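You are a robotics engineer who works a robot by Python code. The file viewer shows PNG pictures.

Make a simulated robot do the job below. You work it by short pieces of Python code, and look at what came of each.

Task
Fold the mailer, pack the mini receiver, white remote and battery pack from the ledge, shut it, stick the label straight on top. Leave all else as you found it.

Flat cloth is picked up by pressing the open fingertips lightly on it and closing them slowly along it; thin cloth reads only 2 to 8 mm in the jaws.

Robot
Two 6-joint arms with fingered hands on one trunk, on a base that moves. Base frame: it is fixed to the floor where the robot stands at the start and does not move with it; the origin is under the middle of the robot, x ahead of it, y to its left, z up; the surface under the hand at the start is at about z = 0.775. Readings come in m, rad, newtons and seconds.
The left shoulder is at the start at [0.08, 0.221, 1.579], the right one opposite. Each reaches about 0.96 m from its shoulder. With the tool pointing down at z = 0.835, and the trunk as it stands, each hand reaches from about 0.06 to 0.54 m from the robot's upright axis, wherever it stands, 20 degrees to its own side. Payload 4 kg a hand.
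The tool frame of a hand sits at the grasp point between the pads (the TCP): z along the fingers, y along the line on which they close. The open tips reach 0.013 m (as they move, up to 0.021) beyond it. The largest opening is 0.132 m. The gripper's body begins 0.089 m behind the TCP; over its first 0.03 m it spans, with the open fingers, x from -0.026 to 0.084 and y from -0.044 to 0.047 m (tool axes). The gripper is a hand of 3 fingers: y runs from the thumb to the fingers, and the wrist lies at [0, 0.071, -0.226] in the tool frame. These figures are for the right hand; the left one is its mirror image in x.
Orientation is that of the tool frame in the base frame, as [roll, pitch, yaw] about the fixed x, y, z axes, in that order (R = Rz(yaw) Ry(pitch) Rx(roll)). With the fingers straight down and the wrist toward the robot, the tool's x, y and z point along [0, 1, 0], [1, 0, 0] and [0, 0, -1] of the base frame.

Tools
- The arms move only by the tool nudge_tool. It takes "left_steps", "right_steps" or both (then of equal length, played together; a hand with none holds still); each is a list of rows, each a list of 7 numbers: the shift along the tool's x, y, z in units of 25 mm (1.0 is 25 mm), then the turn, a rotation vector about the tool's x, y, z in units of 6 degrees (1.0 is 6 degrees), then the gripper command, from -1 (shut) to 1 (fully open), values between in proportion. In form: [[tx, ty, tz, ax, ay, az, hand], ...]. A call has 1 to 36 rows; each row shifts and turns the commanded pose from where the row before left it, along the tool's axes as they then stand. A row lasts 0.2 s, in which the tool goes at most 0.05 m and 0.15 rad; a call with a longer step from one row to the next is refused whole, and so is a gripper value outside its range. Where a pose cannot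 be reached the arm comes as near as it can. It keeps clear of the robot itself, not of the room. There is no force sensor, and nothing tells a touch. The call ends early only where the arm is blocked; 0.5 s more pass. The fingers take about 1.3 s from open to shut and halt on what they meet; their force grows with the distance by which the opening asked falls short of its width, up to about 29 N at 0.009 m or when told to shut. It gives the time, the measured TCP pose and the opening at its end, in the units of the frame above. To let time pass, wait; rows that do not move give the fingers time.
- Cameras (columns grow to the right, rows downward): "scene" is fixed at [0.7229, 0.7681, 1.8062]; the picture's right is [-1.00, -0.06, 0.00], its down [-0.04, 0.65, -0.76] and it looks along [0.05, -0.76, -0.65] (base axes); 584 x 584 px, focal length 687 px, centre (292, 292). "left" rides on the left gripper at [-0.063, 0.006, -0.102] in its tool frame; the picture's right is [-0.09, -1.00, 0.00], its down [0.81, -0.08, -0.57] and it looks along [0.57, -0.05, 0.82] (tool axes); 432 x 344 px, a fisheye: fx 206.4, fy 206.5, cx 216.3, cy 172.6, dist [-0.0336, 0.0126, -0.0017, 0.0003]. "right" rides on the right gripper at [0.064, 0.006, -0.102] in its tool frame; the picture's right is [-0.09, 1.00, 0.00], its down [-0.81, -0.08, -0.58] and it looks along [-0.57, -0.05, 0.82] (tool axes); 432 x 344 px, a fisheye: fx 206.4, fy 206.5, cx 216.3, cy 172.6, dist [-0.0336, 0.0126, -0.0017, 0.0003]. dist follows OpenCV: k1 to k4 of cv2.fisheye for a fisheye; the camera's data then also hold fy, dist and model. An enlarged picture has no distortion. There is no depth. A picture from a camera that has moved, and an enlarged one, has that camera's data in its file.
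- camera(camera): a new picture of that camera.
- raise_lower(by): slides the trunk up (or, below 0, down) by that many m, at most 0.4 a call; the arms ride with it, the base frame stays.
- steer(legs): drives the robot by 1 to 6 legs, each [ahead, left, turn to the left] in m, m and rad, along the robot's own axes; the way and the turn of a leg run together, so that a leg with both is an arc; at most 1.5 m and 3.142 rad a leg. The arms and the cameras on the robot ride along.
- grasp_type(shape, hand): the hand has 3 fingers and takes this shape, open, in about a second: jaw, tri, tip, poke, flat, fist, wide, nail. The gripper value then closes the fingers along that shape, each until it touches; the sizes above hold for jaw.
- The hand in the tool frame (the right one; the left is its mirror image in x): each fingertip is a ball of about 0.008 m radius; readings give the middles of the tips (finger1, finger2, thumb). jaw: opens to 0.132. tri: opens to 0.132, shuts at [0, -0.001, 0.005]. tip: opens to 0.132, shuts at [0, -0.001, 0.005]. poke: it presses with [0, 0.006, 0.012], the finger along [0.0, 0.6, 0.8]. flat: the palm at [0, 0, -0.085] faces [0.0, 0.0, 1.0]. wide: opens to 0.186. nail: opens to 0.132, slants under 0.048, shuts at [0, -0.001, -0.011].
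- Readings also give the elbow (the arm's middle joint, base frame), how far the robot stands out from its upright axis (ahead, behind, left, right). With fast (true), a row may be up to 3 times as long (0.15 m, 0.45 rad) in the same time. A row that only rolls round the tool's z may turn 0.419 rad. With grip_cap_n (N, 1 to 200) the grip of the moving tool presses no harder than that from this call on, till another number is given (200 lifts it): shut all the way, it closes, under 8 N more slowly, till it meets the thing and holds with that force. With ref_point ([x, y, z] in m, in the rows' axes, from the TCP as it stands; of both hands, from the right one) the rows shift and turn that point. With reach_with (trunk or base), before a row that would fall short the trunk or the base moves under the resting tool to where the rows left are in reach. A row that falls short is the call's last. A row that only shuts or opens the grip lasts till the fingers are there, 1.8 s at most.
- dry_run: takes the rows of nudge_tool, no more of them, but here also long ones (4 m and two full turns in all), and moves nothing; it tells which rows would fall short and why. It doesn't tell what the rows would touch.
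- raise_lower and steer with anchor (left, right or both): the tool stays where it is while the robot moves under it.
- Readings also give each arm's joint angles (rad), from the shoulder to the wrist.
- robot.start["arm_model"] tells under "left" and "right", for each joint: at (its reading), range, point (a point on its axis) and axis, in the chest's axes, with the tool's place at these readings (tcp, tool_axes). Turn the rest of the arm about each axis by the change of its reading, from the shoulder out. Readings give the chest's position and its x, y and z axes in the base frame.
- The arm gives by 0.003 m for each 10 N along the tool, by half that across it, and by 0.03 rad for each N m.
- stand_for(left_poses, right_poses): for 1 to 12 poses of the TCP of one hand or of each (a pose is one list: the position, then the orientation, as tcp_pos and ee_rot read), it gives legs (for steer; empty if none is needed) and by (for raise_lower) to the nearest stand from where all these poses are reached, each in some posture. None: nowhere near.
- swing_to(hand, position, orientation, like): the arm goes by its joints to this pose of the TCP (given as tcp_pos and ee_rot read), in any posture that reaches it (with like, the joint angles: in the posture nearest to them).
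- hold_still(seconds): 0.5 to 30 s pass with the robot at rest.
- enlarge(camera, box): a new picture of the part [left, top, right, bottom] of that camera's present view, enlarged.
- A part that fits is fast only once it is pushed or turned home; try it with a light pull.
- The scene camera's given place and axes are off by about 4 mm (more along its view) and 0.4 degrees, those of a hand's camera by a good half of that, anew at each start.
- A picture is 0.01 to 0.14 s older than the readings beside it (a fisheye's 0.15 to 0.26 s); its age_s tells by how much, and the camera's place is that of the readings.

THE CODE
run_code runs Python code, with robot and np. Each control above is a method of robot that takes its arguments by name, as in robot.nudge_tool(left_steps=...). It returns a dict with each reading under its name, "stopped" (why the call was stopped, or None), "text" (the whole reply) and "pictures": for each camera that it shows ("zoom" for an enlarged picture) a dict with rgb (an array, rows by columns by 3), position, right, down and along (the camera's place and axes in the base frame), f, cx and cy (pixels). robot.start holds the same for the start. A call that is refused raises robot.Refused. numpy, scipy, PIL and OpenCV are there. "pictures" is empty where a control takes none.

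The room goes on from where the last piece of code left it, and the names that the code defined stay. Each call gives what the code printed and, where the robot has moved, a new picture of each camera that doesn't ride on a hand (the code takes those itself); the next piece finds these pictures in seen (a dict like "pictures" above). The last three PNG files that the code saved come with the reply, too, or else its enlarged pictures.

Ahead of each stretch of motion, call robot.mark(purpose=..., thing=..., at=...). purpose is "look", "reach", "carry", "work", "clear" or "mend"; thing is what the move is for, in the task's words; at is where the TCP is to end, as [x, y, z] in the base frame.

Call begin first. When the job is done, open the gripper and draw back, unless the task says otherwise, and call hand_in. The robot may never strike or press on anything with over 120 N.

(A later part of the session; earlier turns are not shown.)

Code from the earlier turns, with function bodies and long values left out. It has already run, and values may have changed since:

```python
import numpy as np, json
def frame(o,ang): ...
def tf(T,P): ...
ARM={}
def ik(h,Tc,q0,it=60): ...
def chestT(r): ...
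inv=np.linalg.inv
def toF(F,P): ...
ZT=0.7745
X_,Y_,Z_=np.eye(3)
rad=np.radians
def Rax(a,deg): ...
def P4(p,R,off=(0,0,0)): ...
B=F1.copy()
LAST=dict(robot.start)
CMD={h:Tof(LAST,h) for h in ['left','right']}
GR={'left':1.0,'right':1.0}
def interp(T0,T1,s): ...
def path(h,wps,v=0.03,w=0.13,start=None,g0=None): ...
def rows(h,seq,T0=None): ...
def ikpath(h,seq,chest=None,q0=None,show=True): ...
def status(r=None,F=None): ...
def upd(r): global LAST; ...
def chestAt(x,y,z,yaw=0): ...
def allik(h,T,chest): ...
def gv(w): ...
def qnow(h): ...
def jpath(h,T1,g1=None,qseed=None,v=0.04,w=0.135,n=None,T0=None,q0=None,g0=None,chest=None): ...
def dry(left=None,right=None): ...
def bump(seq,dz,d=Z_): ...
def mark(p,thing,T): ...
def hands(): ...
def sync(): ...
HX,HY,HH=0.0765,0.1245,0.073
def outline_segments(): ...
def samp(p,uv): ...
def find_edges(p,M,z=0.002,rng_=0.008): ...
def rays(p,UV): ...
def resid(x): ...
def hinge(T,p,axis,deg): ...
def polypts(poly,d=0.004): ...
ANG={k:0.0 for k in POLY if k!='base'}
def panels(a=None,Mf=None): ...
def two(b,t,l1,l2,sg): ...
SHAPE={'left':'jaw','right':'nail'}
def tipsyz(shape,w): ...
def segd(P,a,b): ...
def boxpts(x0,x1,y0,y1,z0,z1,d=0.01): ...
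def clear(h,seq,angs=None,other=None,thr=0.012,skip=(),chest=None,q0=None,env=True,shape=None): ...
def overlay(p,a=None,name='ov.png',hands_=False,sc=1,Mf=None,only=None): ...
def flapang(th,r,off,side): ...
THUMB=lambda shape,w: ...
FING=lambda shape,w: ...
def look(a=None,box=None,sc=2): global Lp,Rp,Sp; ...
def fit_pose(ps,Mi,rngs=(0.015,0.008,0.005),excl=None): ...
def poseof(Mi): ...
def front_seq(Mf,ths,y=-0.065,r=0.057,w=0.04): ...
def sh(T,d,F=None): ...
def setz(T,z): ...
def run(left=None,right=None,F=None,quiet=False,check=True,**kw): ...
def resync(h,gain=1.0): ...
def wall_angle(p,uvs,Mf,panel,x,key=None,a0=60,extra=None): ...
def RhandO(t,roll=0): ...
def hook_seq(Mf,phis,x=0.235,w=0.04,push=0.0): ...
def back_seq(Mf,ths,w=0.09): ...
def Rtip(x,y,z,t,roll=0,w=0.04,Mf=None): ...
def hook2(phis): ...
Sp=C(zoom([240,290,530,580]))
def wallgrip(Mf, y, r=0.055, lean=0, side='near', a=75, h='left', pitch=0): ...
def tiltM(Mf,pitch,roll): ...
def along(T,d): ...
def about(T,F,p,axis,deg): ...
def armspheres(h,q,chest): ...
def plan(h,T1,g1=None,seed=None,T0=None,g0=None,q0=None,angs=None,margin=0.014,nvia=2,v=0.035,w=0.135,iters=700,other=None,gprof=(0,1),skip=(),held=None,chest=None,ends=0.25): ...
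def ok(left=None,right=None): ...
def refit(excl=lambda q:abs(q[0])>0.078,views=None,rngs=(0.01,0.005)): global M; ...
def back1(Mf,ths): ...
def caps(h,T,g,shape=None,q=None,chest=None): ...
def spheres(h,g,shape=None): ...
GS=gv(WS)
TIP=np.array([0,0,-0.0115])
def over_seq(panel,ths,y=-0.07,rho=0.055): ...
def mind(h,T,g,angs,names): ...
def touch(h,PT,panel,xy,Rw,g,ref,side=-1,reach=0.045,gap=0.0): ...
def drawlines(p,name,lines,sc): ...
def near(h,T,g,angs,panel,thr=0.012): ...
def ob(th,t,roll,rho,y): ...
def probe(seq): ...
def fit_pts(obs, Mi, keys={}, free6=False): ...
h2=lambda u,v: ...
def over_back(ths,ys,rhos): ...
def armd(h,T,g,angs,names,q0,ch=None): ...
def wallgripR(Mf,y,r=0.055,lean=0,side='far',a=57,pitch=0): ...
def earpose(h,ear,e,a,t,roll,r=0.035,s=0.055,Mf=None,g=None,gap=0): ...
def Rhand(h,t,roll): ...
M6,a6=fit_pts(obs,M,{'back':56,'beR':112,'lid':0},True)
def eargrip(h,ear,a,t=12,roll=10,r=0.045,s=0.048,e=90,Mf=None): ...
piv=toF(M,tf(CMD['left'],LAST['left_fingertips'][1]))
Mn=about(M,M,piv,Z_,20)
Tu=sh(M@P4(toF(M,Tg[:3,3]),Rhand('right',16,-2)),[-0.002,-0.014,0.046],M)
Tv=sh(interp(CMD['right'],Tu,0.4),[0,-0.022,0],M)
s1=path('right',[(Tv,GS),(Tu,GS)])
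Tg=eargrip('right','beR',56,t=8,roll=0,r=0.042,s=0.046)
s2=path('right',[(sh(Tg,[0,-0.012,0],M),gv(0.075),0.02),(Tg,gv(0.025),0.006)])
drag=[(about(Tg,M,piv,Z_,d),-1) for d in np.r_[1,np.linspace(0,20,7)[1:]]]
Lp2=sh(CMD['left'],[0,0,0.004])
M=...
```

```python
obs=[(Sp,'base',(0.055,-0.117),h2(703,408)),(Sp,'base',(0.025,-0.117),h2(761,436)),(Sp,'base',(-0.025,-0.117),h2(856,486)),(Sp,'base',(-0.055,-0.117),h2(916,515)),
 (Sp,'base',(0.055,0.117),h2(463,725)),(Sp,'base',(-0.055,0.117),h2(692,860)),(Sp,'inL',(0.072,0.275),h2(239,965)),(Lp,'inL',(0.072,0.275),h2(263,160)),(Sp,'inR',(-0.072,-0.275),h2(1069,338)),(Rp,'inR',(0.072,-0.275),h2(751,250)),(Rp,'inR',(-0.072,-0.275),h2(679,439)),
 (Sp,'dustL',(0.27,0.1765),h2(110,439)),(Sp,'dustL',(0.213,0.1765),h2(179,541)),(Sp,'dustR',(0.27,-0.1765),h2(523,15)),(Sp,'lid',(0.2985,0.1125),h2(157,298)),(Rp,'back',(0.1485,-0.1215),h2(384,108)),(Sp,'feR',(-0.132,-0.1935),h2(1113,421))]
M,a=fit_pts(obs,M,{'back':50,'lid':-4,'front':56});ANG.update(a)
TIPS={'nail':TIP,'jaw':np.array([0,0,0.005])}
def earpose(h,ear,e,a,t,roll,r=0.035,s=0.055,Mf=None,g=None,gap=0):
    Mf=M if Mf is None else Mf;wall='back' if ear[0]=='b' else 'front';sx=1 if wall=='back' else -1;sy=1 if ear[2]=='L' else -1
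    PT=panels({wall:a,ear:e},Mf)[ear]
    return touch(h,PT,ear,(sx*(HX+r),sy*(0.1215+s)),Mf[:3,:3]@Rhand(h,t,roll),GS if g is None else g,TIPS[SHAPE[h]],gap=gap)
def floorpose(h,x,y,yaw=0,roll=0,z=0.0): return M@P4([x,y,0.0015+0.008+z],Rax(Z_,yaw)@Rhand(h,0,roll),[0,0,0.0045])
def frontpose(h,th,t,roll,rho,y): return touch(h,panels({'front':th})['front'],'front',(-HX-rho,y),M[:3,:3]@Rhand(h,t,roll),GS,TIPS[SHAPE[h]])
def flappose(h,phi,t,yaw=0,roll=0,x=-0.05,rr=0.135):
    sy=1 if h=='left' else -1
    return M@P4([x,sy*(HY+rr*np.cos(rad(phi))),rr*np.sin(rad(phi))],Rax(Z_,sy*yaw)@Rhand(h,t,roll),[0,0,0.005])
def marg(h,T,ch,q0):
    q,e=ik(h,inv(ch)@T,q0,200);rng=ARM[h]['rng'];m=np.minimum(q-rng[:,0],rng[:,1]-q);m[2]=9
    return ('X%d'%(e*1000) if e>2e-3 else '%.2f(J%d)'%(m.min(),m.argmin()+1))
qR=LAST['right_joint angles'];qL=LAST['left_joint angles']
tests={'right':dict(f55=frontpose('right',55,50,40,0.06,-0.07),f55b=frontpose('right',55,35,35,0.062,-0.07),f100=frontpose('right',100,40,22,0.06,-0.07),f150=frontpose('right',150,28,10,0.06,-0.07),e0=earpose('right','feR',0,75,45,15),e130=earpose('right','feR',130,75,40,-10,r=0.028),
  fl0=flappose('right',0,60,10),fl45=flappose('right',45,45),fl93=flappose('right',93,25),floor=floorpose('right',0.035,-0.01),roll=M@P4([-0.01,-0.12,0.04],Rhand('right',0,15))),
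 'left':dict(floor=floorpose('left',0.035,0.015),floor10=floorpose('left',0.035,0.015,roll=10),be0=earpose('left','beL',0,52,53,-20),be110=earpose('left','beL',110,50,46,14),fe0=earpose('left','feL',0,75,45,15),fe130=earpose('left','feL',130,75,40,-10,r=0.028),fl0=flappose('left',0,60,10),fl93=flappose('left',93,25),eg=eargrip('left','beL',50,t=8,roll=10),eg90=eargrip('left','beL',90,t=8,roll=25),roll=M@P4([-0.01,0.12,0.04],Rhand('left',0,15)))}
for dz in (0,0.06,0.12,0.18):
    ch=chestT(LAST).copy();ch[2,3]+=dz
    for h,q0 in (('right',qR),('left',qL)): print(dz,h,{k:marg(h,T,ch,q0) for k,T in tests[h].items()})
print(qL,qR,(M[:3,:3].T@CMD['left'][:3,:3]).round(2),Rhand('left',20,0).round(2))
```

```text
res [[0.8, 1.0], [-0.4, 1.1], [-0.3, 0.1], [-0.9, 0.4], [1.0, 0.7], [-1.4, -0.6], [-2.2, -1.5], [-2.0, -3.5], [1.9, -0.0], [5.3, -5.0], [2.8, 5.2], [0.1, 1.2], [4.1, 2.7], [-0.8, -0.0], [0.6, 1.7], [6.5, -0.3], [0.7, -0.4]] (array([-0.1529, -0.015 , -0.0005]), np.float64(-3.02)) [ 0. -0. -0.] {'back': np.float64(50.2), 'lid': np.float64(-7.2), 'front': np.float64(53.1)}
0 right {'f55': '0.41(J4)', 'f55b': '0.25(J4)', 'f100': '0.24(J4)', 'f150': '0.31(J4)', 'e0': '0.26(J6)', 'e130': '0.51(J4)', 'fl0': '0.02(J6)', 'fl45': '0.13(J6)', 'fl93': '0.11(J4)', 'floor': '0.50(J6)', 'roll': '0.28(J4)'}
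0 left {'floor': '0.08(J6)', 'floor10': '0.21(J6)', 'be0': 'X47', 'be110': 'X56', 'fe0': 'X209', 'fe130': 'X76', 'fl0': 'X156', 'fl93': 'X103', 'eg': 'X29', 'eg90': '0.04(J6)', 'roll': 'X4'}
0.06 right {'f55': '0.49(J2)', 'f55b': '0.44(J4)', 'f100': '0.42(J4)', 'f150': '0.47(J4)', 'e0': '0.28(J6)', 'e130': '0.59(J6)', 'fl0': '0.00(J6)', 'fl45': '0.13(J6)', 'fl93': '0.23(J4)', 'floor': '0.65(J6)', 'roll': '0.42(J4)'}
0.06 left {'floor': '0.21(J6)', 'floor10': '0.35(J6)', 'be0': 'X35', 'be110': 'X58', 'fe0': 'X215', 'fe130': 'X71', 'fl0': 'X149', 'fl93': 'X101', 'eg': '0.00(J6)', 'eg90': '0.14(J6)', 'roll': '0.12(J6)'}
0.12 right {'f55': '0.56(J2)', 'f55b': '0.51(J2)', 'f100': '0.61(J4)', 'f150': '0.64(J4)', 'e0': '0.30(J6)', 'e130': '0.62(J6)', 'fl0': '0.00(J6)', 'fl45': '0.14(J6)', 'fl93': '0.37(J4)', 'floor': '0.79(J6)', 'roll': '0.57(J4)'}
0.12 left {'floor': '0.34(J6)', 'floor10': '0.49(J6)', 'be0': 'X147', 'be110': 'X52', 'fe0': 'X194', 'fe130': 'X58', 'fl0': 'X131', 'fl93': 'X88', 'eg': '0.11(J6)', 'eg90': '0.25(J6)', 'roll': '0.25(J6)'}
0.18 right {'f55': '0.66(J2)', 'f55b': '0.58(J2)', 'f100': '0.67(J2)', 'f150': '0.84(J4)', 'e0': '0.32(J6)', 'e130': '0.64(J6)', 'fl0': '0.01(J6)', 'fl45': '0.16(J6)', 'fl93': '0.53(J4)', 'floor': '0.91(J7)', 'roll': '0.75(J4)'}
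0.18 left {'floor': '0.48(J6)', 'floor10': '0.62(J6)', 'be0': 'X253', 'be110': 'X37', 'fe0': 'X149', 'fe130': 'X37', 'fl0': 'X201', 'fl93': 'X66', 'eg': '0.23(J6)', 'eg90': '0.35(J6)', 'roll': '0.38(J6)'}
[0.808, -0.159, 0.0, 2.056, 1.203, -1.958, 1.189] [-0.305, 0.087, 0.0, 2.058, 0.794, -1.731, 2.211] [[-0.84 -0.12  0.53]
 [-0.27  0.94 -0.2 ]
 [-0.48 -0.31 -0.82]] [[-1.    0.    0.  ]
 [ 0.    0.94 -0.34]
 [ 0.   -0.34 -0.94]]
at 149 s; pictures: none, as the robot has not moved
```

```python
Tr=sh(CMD['right'],[0,-0.012,0.004],M)
mark('clear','mailer',sh(Tr,[0,0,0.09]))
run(right=[(sh(CMD['right'],[0,-0.004,0.0],M),gv(0.03)),(Tr,gv(0.055))],F=M,quiet=True,grip_cap_n=200)
r=upd(robot.raise_lower(by=0.09));print(r['stopped'])
for h in CMD: CMD[h]=sh(CMD[h],[0,0,0.09])
status(F=M);ANG.update(beR=55)
look(box=[290,300,584,584]);refit(views=[Sp,Lp,Rp]);look(box=[290,300,584,584])
```

```text
None
left tcp [0.0269 0.2104 0.1086] meas-cmd(mm) [ 0.2 -0.5 -1.3] ang 0.15 w 0.0092 tips [[0.0381, 0.2255, 0.1064], [0.0188, 0.2191, 0.0933], [0.0307, 0.1965, 0.1096]]
right tcp [ 0.066  -0.1369  0.1571] meas-cmd(mm) [-1.3  1.  -1.4] ang 0.09 w 0.0554 tips [[0.0788, -0.1707, 0.1479], [0.0551, -0.1724, 0.1477], [0.0654, -0.1001, 0.1577]]
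stopped None clock 152.1
fit n 23 rms 1.16 (array([-0.1575, -0.0144,  0.001 ]), np.float64(-3.44))
at 152 s; pictures: scene, s.png, l.png, r.png
```

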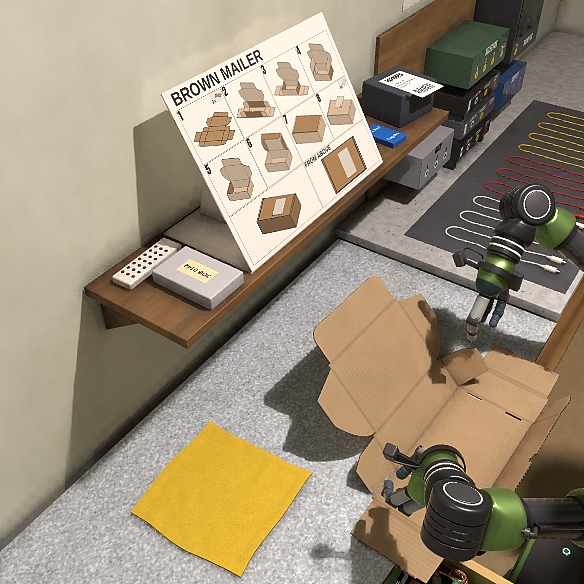

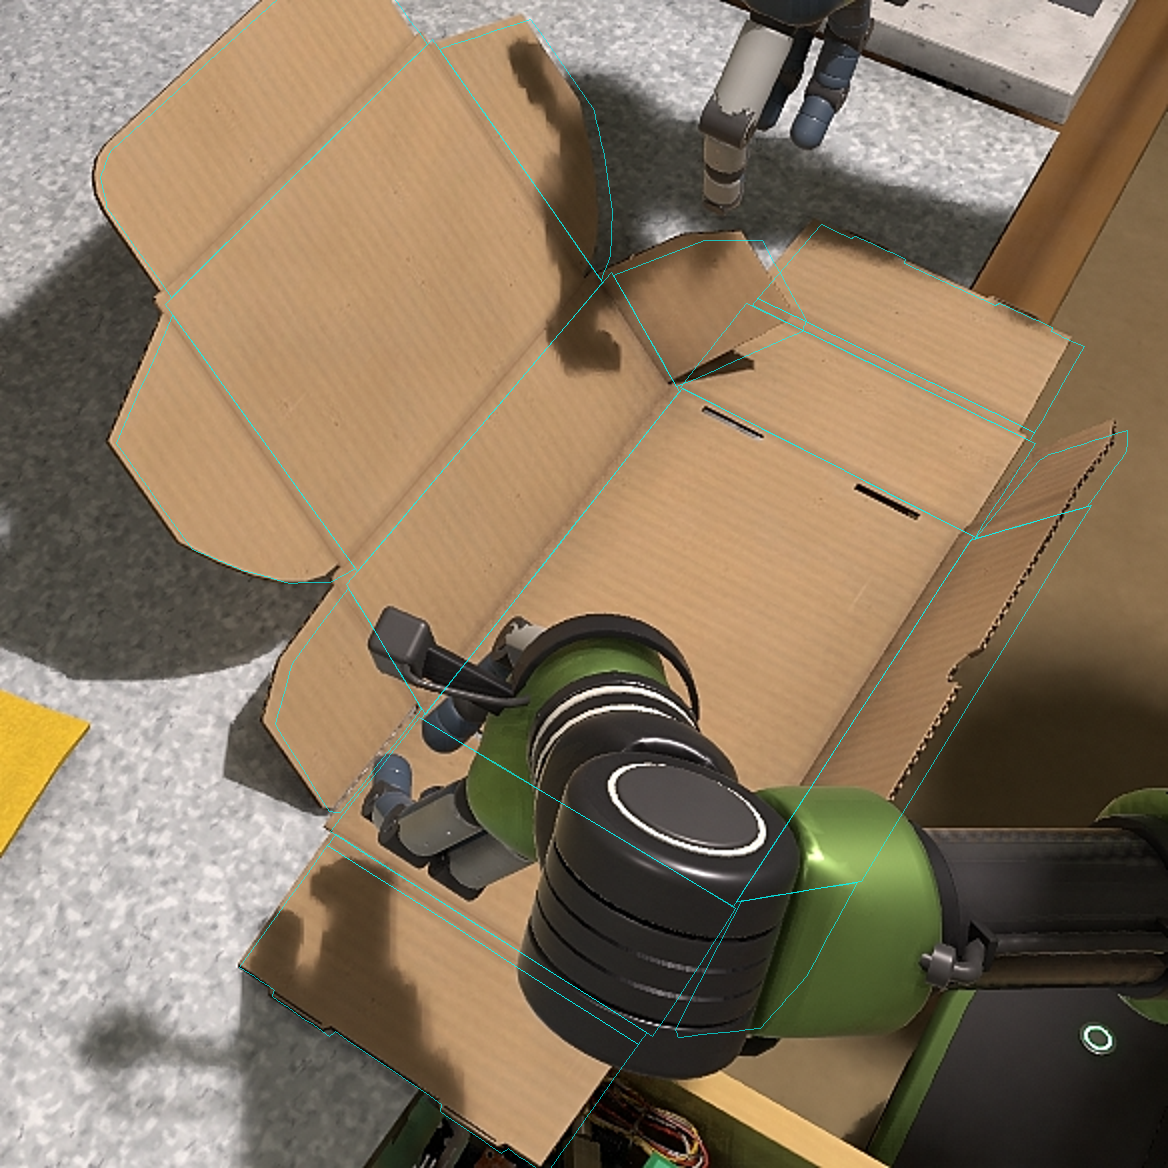

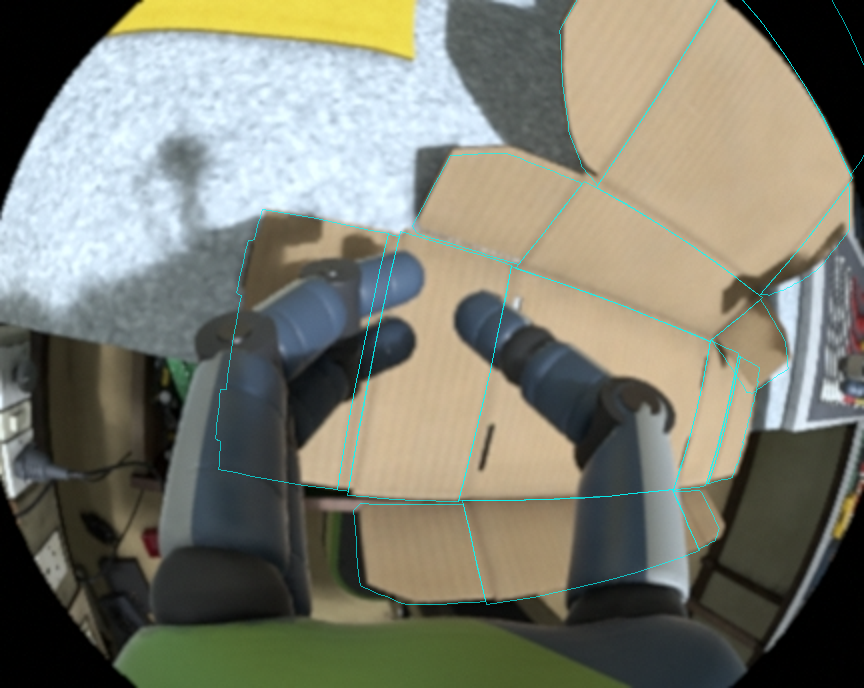

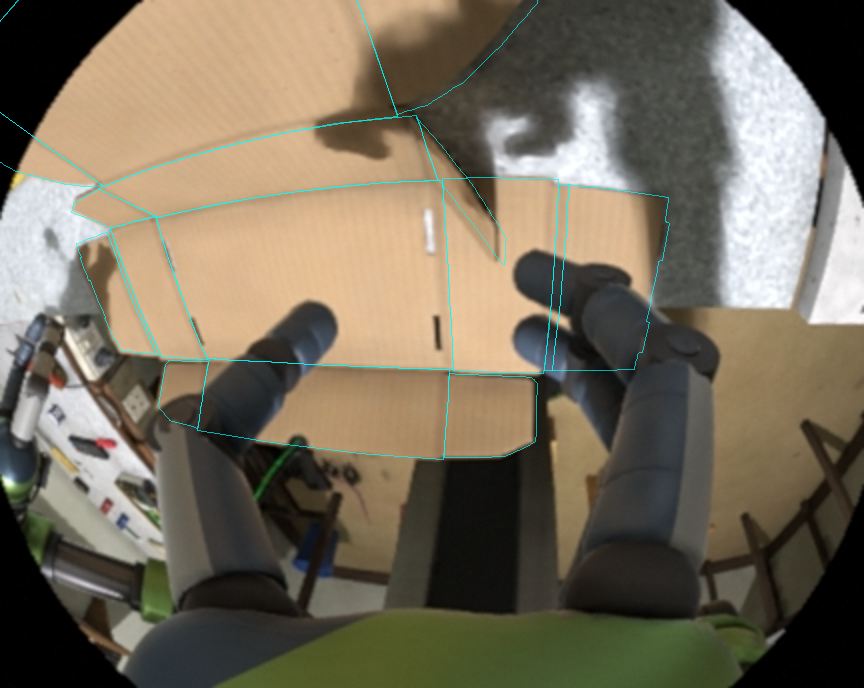

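```python
ANG.update(back=50,lid=-6,front=54,beR=50,feL=0,feR=0)
Lf=floorpose('left',0.036,0.028,roll=4)
print([toF(M,tf(Lf,p)).round(4) for p in ([0.012,0.074,0.005],[-0.012,0.074,0.005],[0,-0.075,0.004])])
Lf_up=sh(Lf,[0,0,0.02])
ths=[50,62,76,90,105,120,134,145,153];ts=[40,40,40,38,36,34,32,30,28];ro=[38,34,28,22,18,15,12,10,8]
fs=[(frontpose('right',th,t,r_,0.058,-0.075),GS) for th,t,r_ in zip(ths,ts,ro)]
clear('right',fs,[{'front':t} for t in ths],other=(Lf,1.0),thr=0.015)
for th,(T,g) in zip(ths,fs): print(th,toF(M,tf(T,TIPS['jaw'])).round(3),[(p,n[0],n[1],n[2]) for p in ('front','feR') for n in near('right',T,GS,{'front':th},p,0.003)][:4],{k:round(v*1000) for k,v in mind('left',Lf,1.0,{'front':th},['front','back','lid']).items()})
Fpre=sh(fs[0][0],[-0.012,0,-0.002],M)
sL=plan('left',Lf_up,1.0,margin=0.016,iters=300,gprof=(0,0.6))
sR=plan('right',Fpre,GS,margin=0.018,iters=500,other=(Lf,1.0),gprof=(0,0.5));print(len(sL),len(sR))
ok(left=sL+[(Lf,1.0)],right=sR+fs)
```

```text
[array([0.0241, 0.102 , 0.0082]), array([0.048 , 0.102 , 0.0098]), array([ 0.036, -0.047,  0.01 ])]
right 9 rows; max err 0.0000 margins [1.06 0.47 0.47 1.1  0.88 1.27] maxstep 0.24 q_end [-0.42 -0.35  0.    2.01  1.09 -1.13  1.73]
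  f1-feR 0@0; f2-feR 1@0; f2-front 1@0; nail-front 2@6; ftip-front 3@3; f1-front 5@0; ttip-front 15@0; ftip-feR 15@3
50 [-0.131 -0.075  0.03 ] [('front', 'f2', 1, [-137, -121, -11]), ('feR', 'f1', 0, [-143, -132, -11]), ('feR', 'f2', 1, [-143, -132, -11])] {'front': 93, 'back': 22, 'lid': 53, 'table': 3}
62 [-0.125 -0.075  0.04 ] [('front', 'f2', 2, [-130, -102, -11]), ('front', 'ftip', 3, [-129, -85, -11]), ('feR', 'f1', 2, [-145, -132, -13]), ('feR', 'f2', 3, [-139, -121, -12])] {'front': 93, 'back': 22, 'lid': 53, 'table': 3}
76 [-0.114 -0.075  0.05 ] [('front', 'f2', 2, [-131, -102, -11])] {'front': 93, 'back': 22, 'lid': 53, 'table': 3}
90 [-0.101 -0.075  0.058] [('front', 'f2', 2, [-134, -102, -11]), ('front', 'ftip', 3, [-133, -85, -11]), ('front', 'nail', 2, [-127, -76, -3])] {'front': 82, 'back': 22, 'lid': 53, 'table': 3}
105 [-0.086 -0.075  0.062] [('front', 'f2', 3, [-137, -102, -12]), ('front', 'nail', 2, [-131, -77, -2])] {'front': 67, 'back': 22, 'lid': 53, 'table': 3}
120 [-0.069 -0.075  0.063] [('front', 'nail', 2, [-136, -77, -2])] {'front': 50, 'back': 22, 'lid': 53, 'table': 3}
134 [-0.054 -0.075  0.059] [('front', 'nail', 2, [-140, -78, -2])] {'front': 36, 'back': 22, 'lid': 53, 'table': 3}
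145 [-0.042 -0.075  0.052] [('front', 'nail', 2, [-144, -78, -2])] {'front': 29, 'back': 22, 'lid': 53, 'table': 3}
153 [-0.035 -0.075  0.046] [('front', 'nail', 2, [-146, -79, -2])] {'front': 24, 'back': 22, 'lid': 53, 'table': 3}
plan left len 0.198 viol 0.0000 lim 0.000 mind [79, 75, 71, 67, 63, 59, 56, 52, 49, 46, 43, 41, 38, 36, 34, 33, 31, 29, 28, 26, 25, 24, 23, 22, 21, 21]
plan right len 0.343 viol 0.0000 lim 0.000 mind [53, 51, 54, 53, 53, 55, 59, 64, 72, 72, 58, 44, 32, 26, 25, 24, 24, 27, 30, 33, 33, 31, 27, 22, 17, 15]
6 12
['every row is in reach']
at 152 s; pictures: scene
```

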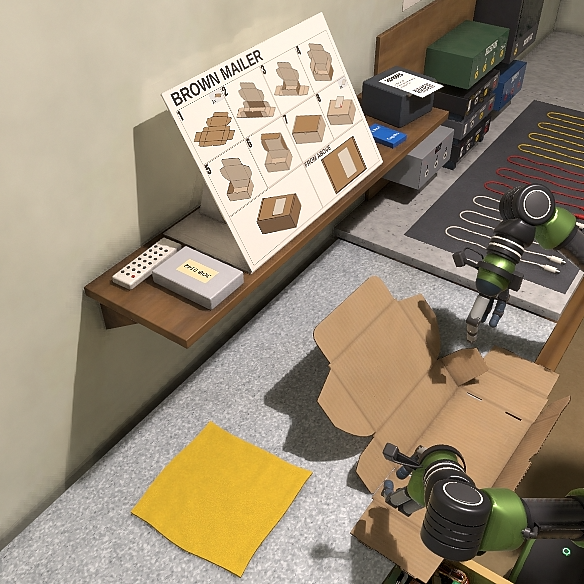

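```python
rh=[0.058,0.058,0.06,0.06,0.058,0.056,0.054,0.052,0.051]
fs=[(frontpose('right',th,t,r_,p,-0.062),GS) for th,t,r_,p in zip(ths,ts,ro,rh)]
Fpre=sh(fs[0][0],[-0.012,0,-0.002],M)
sR=plan('right',Fpre,GS,margin=0.018,iters=500,other=(Lf,1.0),gprof=(0,0.5))
Lpress=sh(Lf,[0,0,-0.005])
sL2=sL+path('left',[(sh(Lf,[0,0,0.004]),1.0,0.01),(Lpress,1.0,0.004)],start=Lf_up,g0=1.0)
mark('reach','mailer front wall',Fpre)
run(left=sL2,right=sR,F=M)
look(box=[290,300,584,584])
```

```text
plan right len 0.337 viol 0.0000 lim 0.000 mind [45, 35, 31, 33, 42, 53, 64, 64, 65, 67, 72, 61, 47, 36, 27, 21, 20, 23, 25, 22, 17, 17, 19, 22, 23, 21]
left tcp [0.0363 0.0261 0.0136] meas-cmd(mm) [ 0.6 -1.9  4.6] ang 0.41 w 0.1319 tips [[0.0481, 0.1003, 0.0094], [0.0244, 0.1014, 0.0085], [0.0372, -0.0508, 0.0093]]
right tcp [-0.1468 -0.0649  0.0326] meas-cmd(mm) [-1.   0.3  2. ] ang 0.11 w 0.0035 tips [[-0.1312, -0.0697, 0.0315], [-0.1493, -0.0693, 0.0172], [-0.1497, -0.0543, 0.0362]]
stopped None clock 155.7
chest tilt [0.0007 0.0007]
at 156 s; pictures: scene, s.png, l.png, r.png
```

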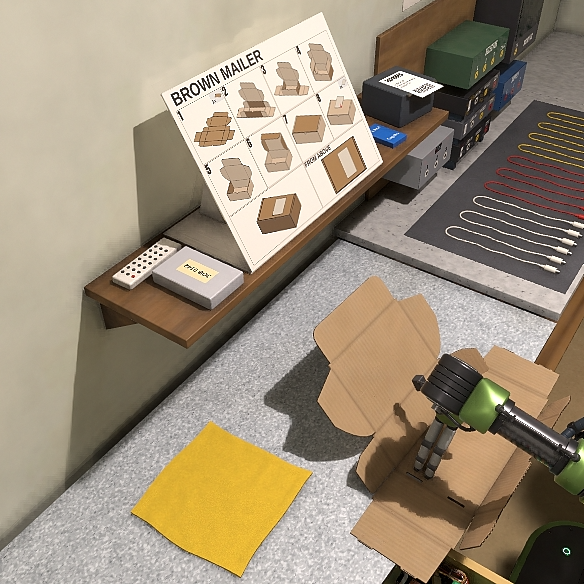

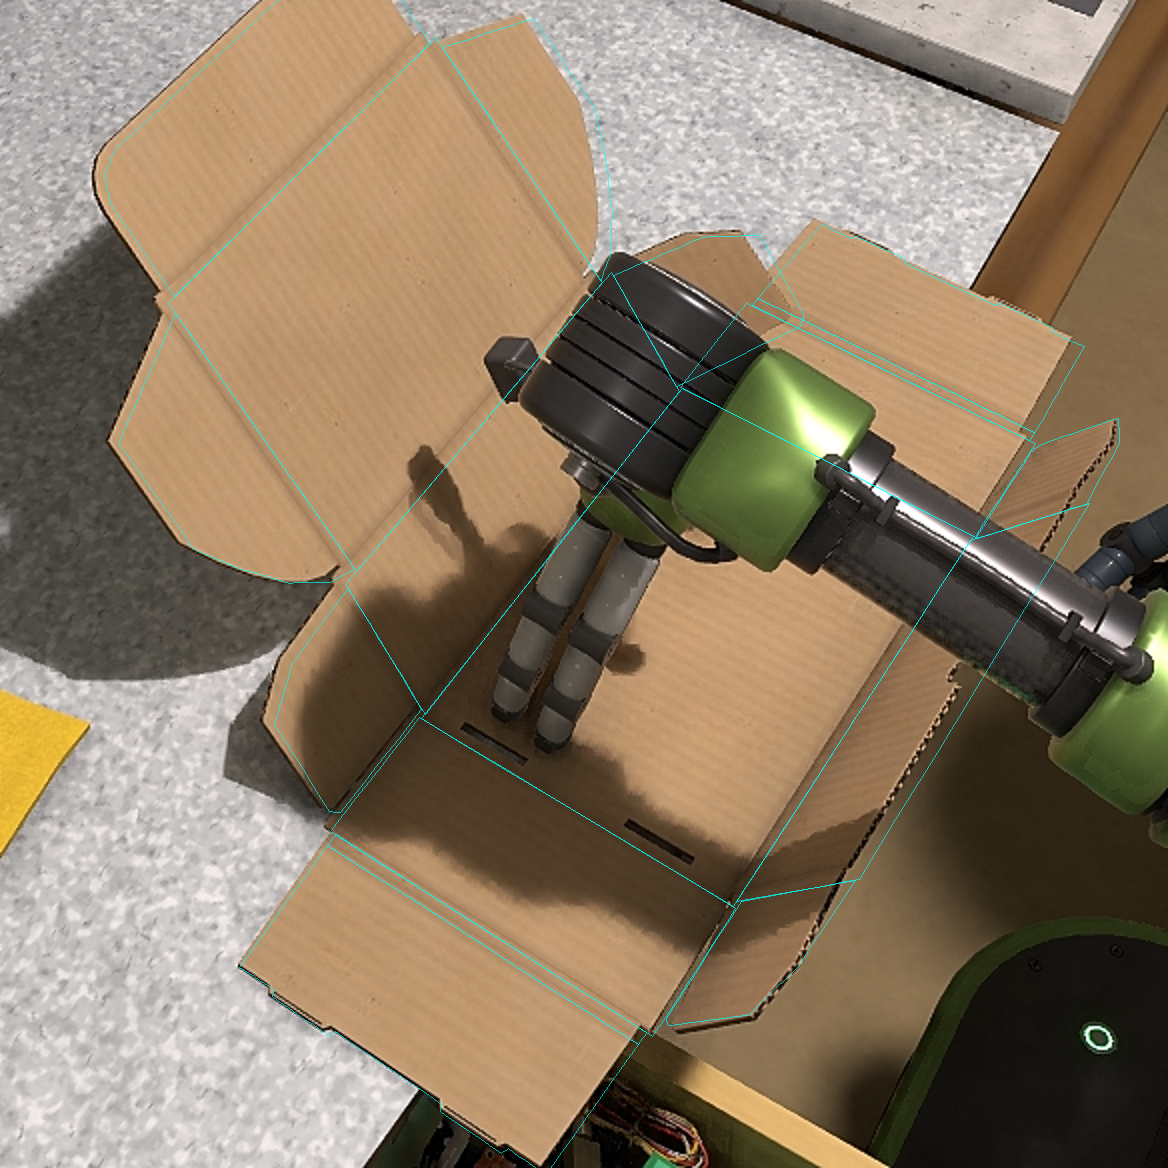

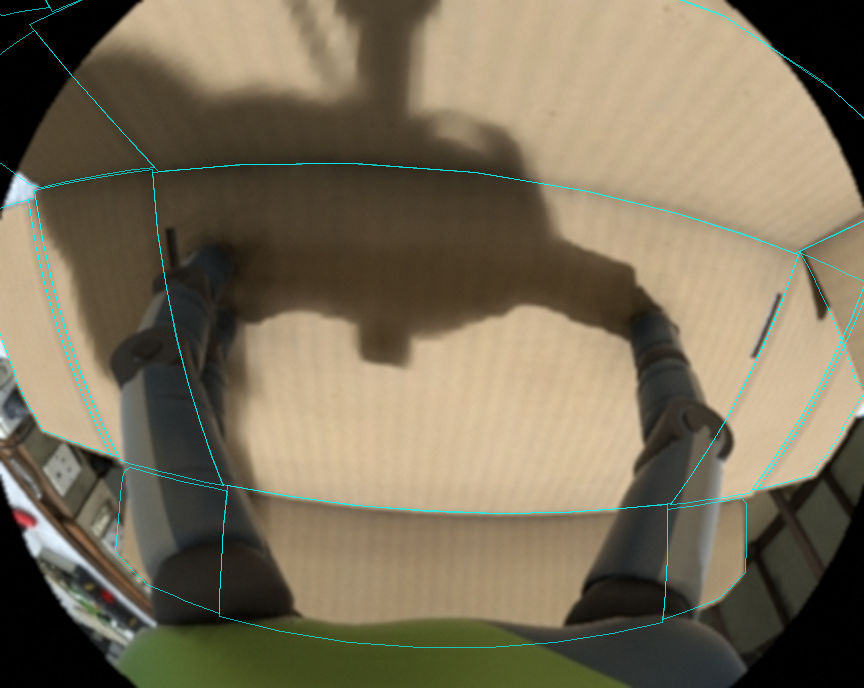

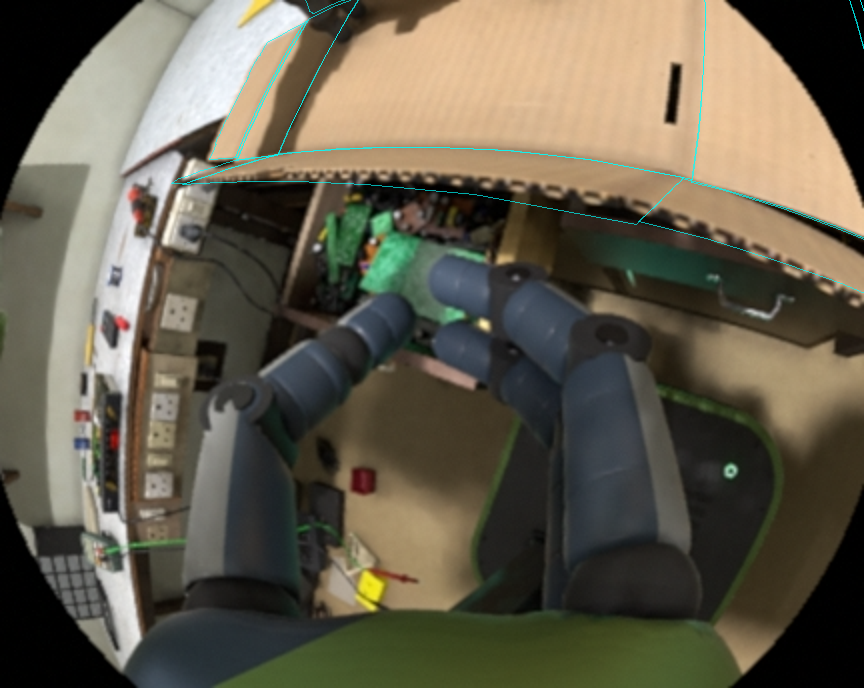

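```python
full=path('right',[(T,g,0.02) for T,g in fs[1:]]);print(len(full))
mark('work','mailer front wall',fs[-1][0])
run(right=full,F=M)
look({'front':153},box=[290,300,584,584])
```

```text
9
left tcp [0.0363 0.0268 0.015 ] meas-cmd(mm) [ 0.6 -1.2  6. ] ang 0.66 w 0.1314 tips [[0.0476, 0.1011, 0.0108], [0.0239, 0.102, 0.0098], [0.0373, -0.0481, 0.0108]]
right tcp [-0.0469 -0.0666  0.0485] meas-cmd(mm) [-5.3 -2.3  1.6] ang 0.37 w 0.0039 tips [[-0.0342, -0.0702, 0.0453], [-0.057, -0.0731, 0.0376], [-0.0472, -0.0553, 0.0508]]
stopped None clock 158.2
chest tilt [0.0012 0.0004]
at 158 s; pictures: scene, s.png, l.png, r.png
```

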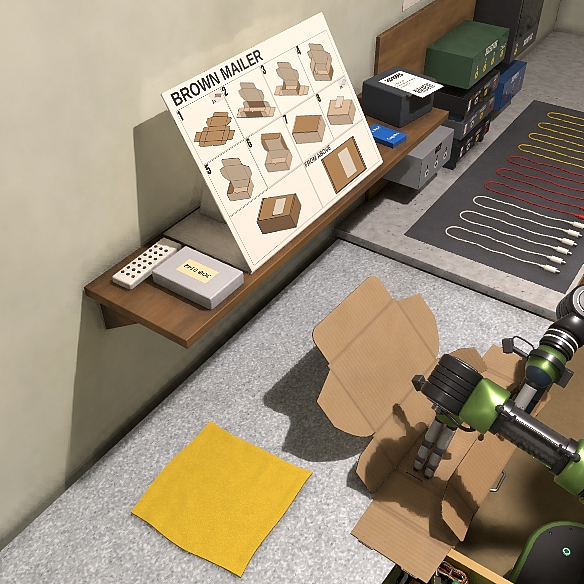

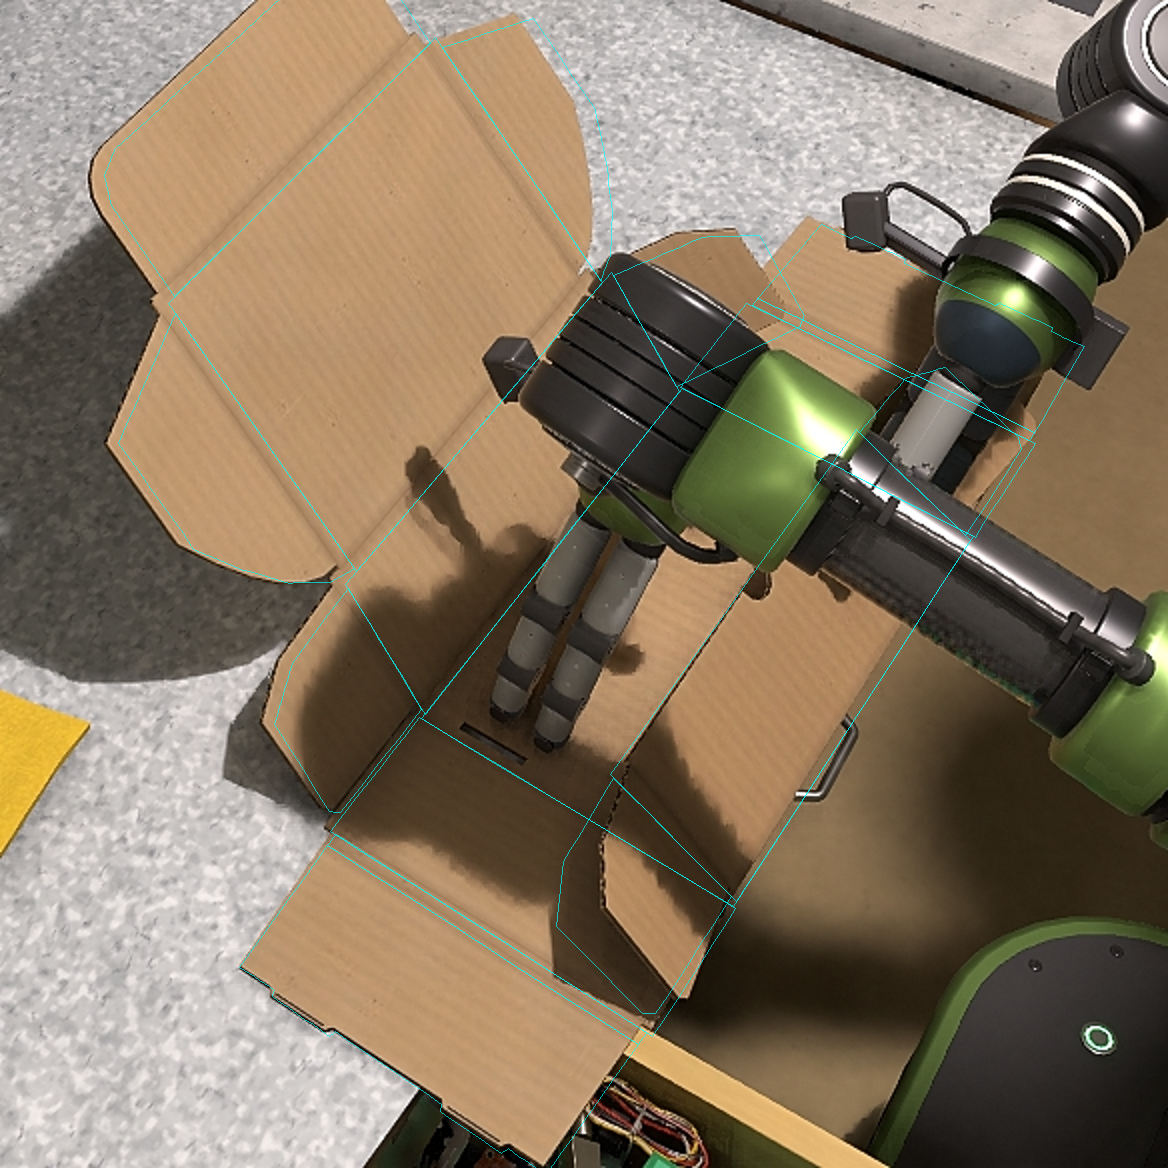

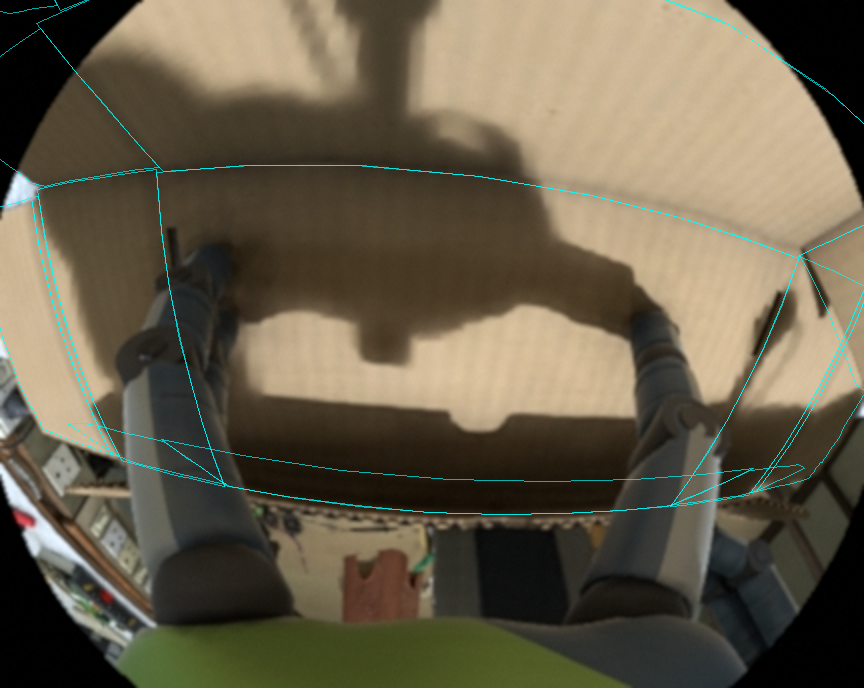

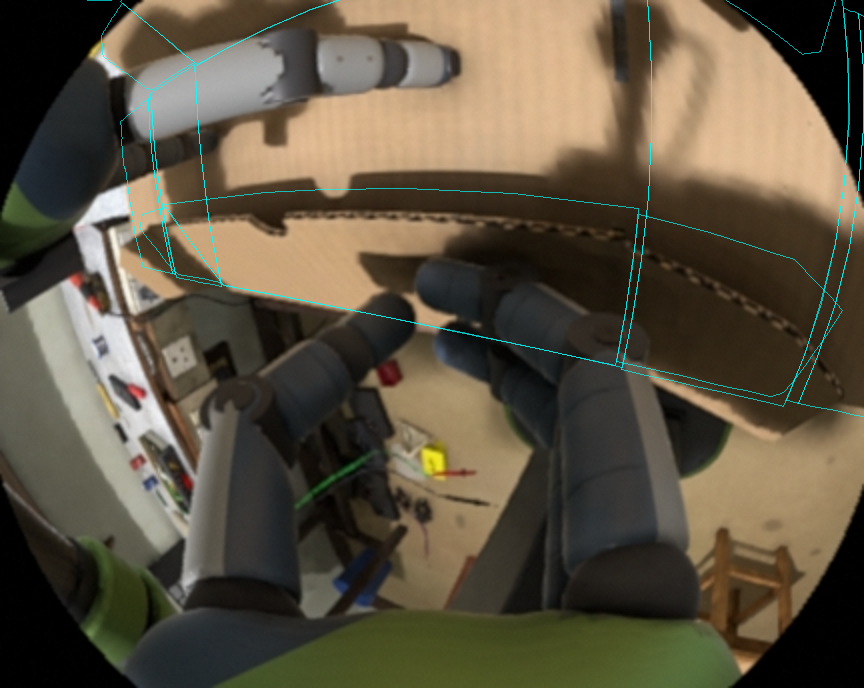

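```python
obs=[(Sp,'feL',(-0.132,0.1935,-0.0015),h2(606,908)),(Sp,'feL',(-0.1445,0.169,-0.0015),h2(603,845)),(Rp,'front',(-0.1495,-0.1215,0),h2(625,236)),(Rp,'feR',(-0.132,-0.1935,0),h2(842,392)),(Rp,'feR',(-0.1445,-0.169,0),h2(800,335)),(Rp,'front',(-0.1495,0.1215,0),h2(166,226)),
 (Rp,'base',(0.025,-0.117),h2(622,80)),(Lp,'base',(0.055,-0.117),h2(780,293)),(Lp,'base',(0.025,-0.117),h2(756,353)),(Lp,'base',(0.055,0.117),h2(172,228))]
M_,a=fit_pts(obs,M,{'front':140,'feL':-10,'feR':-10});print(toF(M,M_[:3,3]))
print(wall_angle(Lp,[h2(300,510),h2(450,523),h2(600,524)],M,'front',-0.1495,a0=140),wall_angle(Rp,[h2(330,214),h2(450,217),h2(600,232)],M,'front',-0.1495,a0=140))
```

```text
res [[0.1, 1.1], [0.6, 0.8], [2.1, 0.3], [1.2, 0.8], [-1.2, -1.4], [-9.9, -3.0], [1.3, -0.8], [-2.0, 0.6], [-2.5, 0.8], [-0.5, -2.1]] (array([-0.154 , -0.013 , -0.0005]), np.float64(-3.33)) [ 0. -0. -0.] {'front': np.float64(140.3), 'feL': np.float64(-16.6), 'feR': np.float64(-14.9)}
[0.0034 0.0016 0.    ]
135.0633112946373 144.382952515371
at 158 s; pictures: none, as the robot has not moved
```

```python
M=interp(M,M_,0.6)
f2=[(frontpose('right',th,27,8,0.053,-0.062),GS) for th in (158,163)]
print([toF(M,tf(T,TIPS['jaw'])).round(4) for T,g in f2],toF(M,tf(CMD['right'],TIPS['jaw'])))
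mark('work','mailer front wall',f2[-1][0])
run(right=f2,F=M)
look({'front':152,'feL':-20,'feR':-20},box=[290,300,584,584])
```

```text
[array([-0.0351, -0.062 ,  0.039 ]), array([-0.0315, -0.062 ,  0.0341])] [-0.0431 -0.0629  0.0425]
left tcp [0.0354 0.0247 0.0156] meas-cmd(mm) [ 1.7 -2.3  6.6] ang 0.69 w 0.132 tips [[0.047, 0.099, 0.0114], [0.0233, 0.1, 0.0103], [0.0362, -0.0502, 0.0115]]
right tcp [-0.0389 -0.0683  0.0453] meas-cmd(mm) [-6.8 -4.   6.8] ang 0.28 w 0.0035 tips [[-0.0263, -0.0719, 0.042], [-0.049, -0.075, 0.0345], [-0.0393, -0.0569, 0.0473]]
stopped None clock 159.2
chest tilt [0.0021 0.0007]
at 159 s; pictures: scene, s.png, l.png, r.png
```

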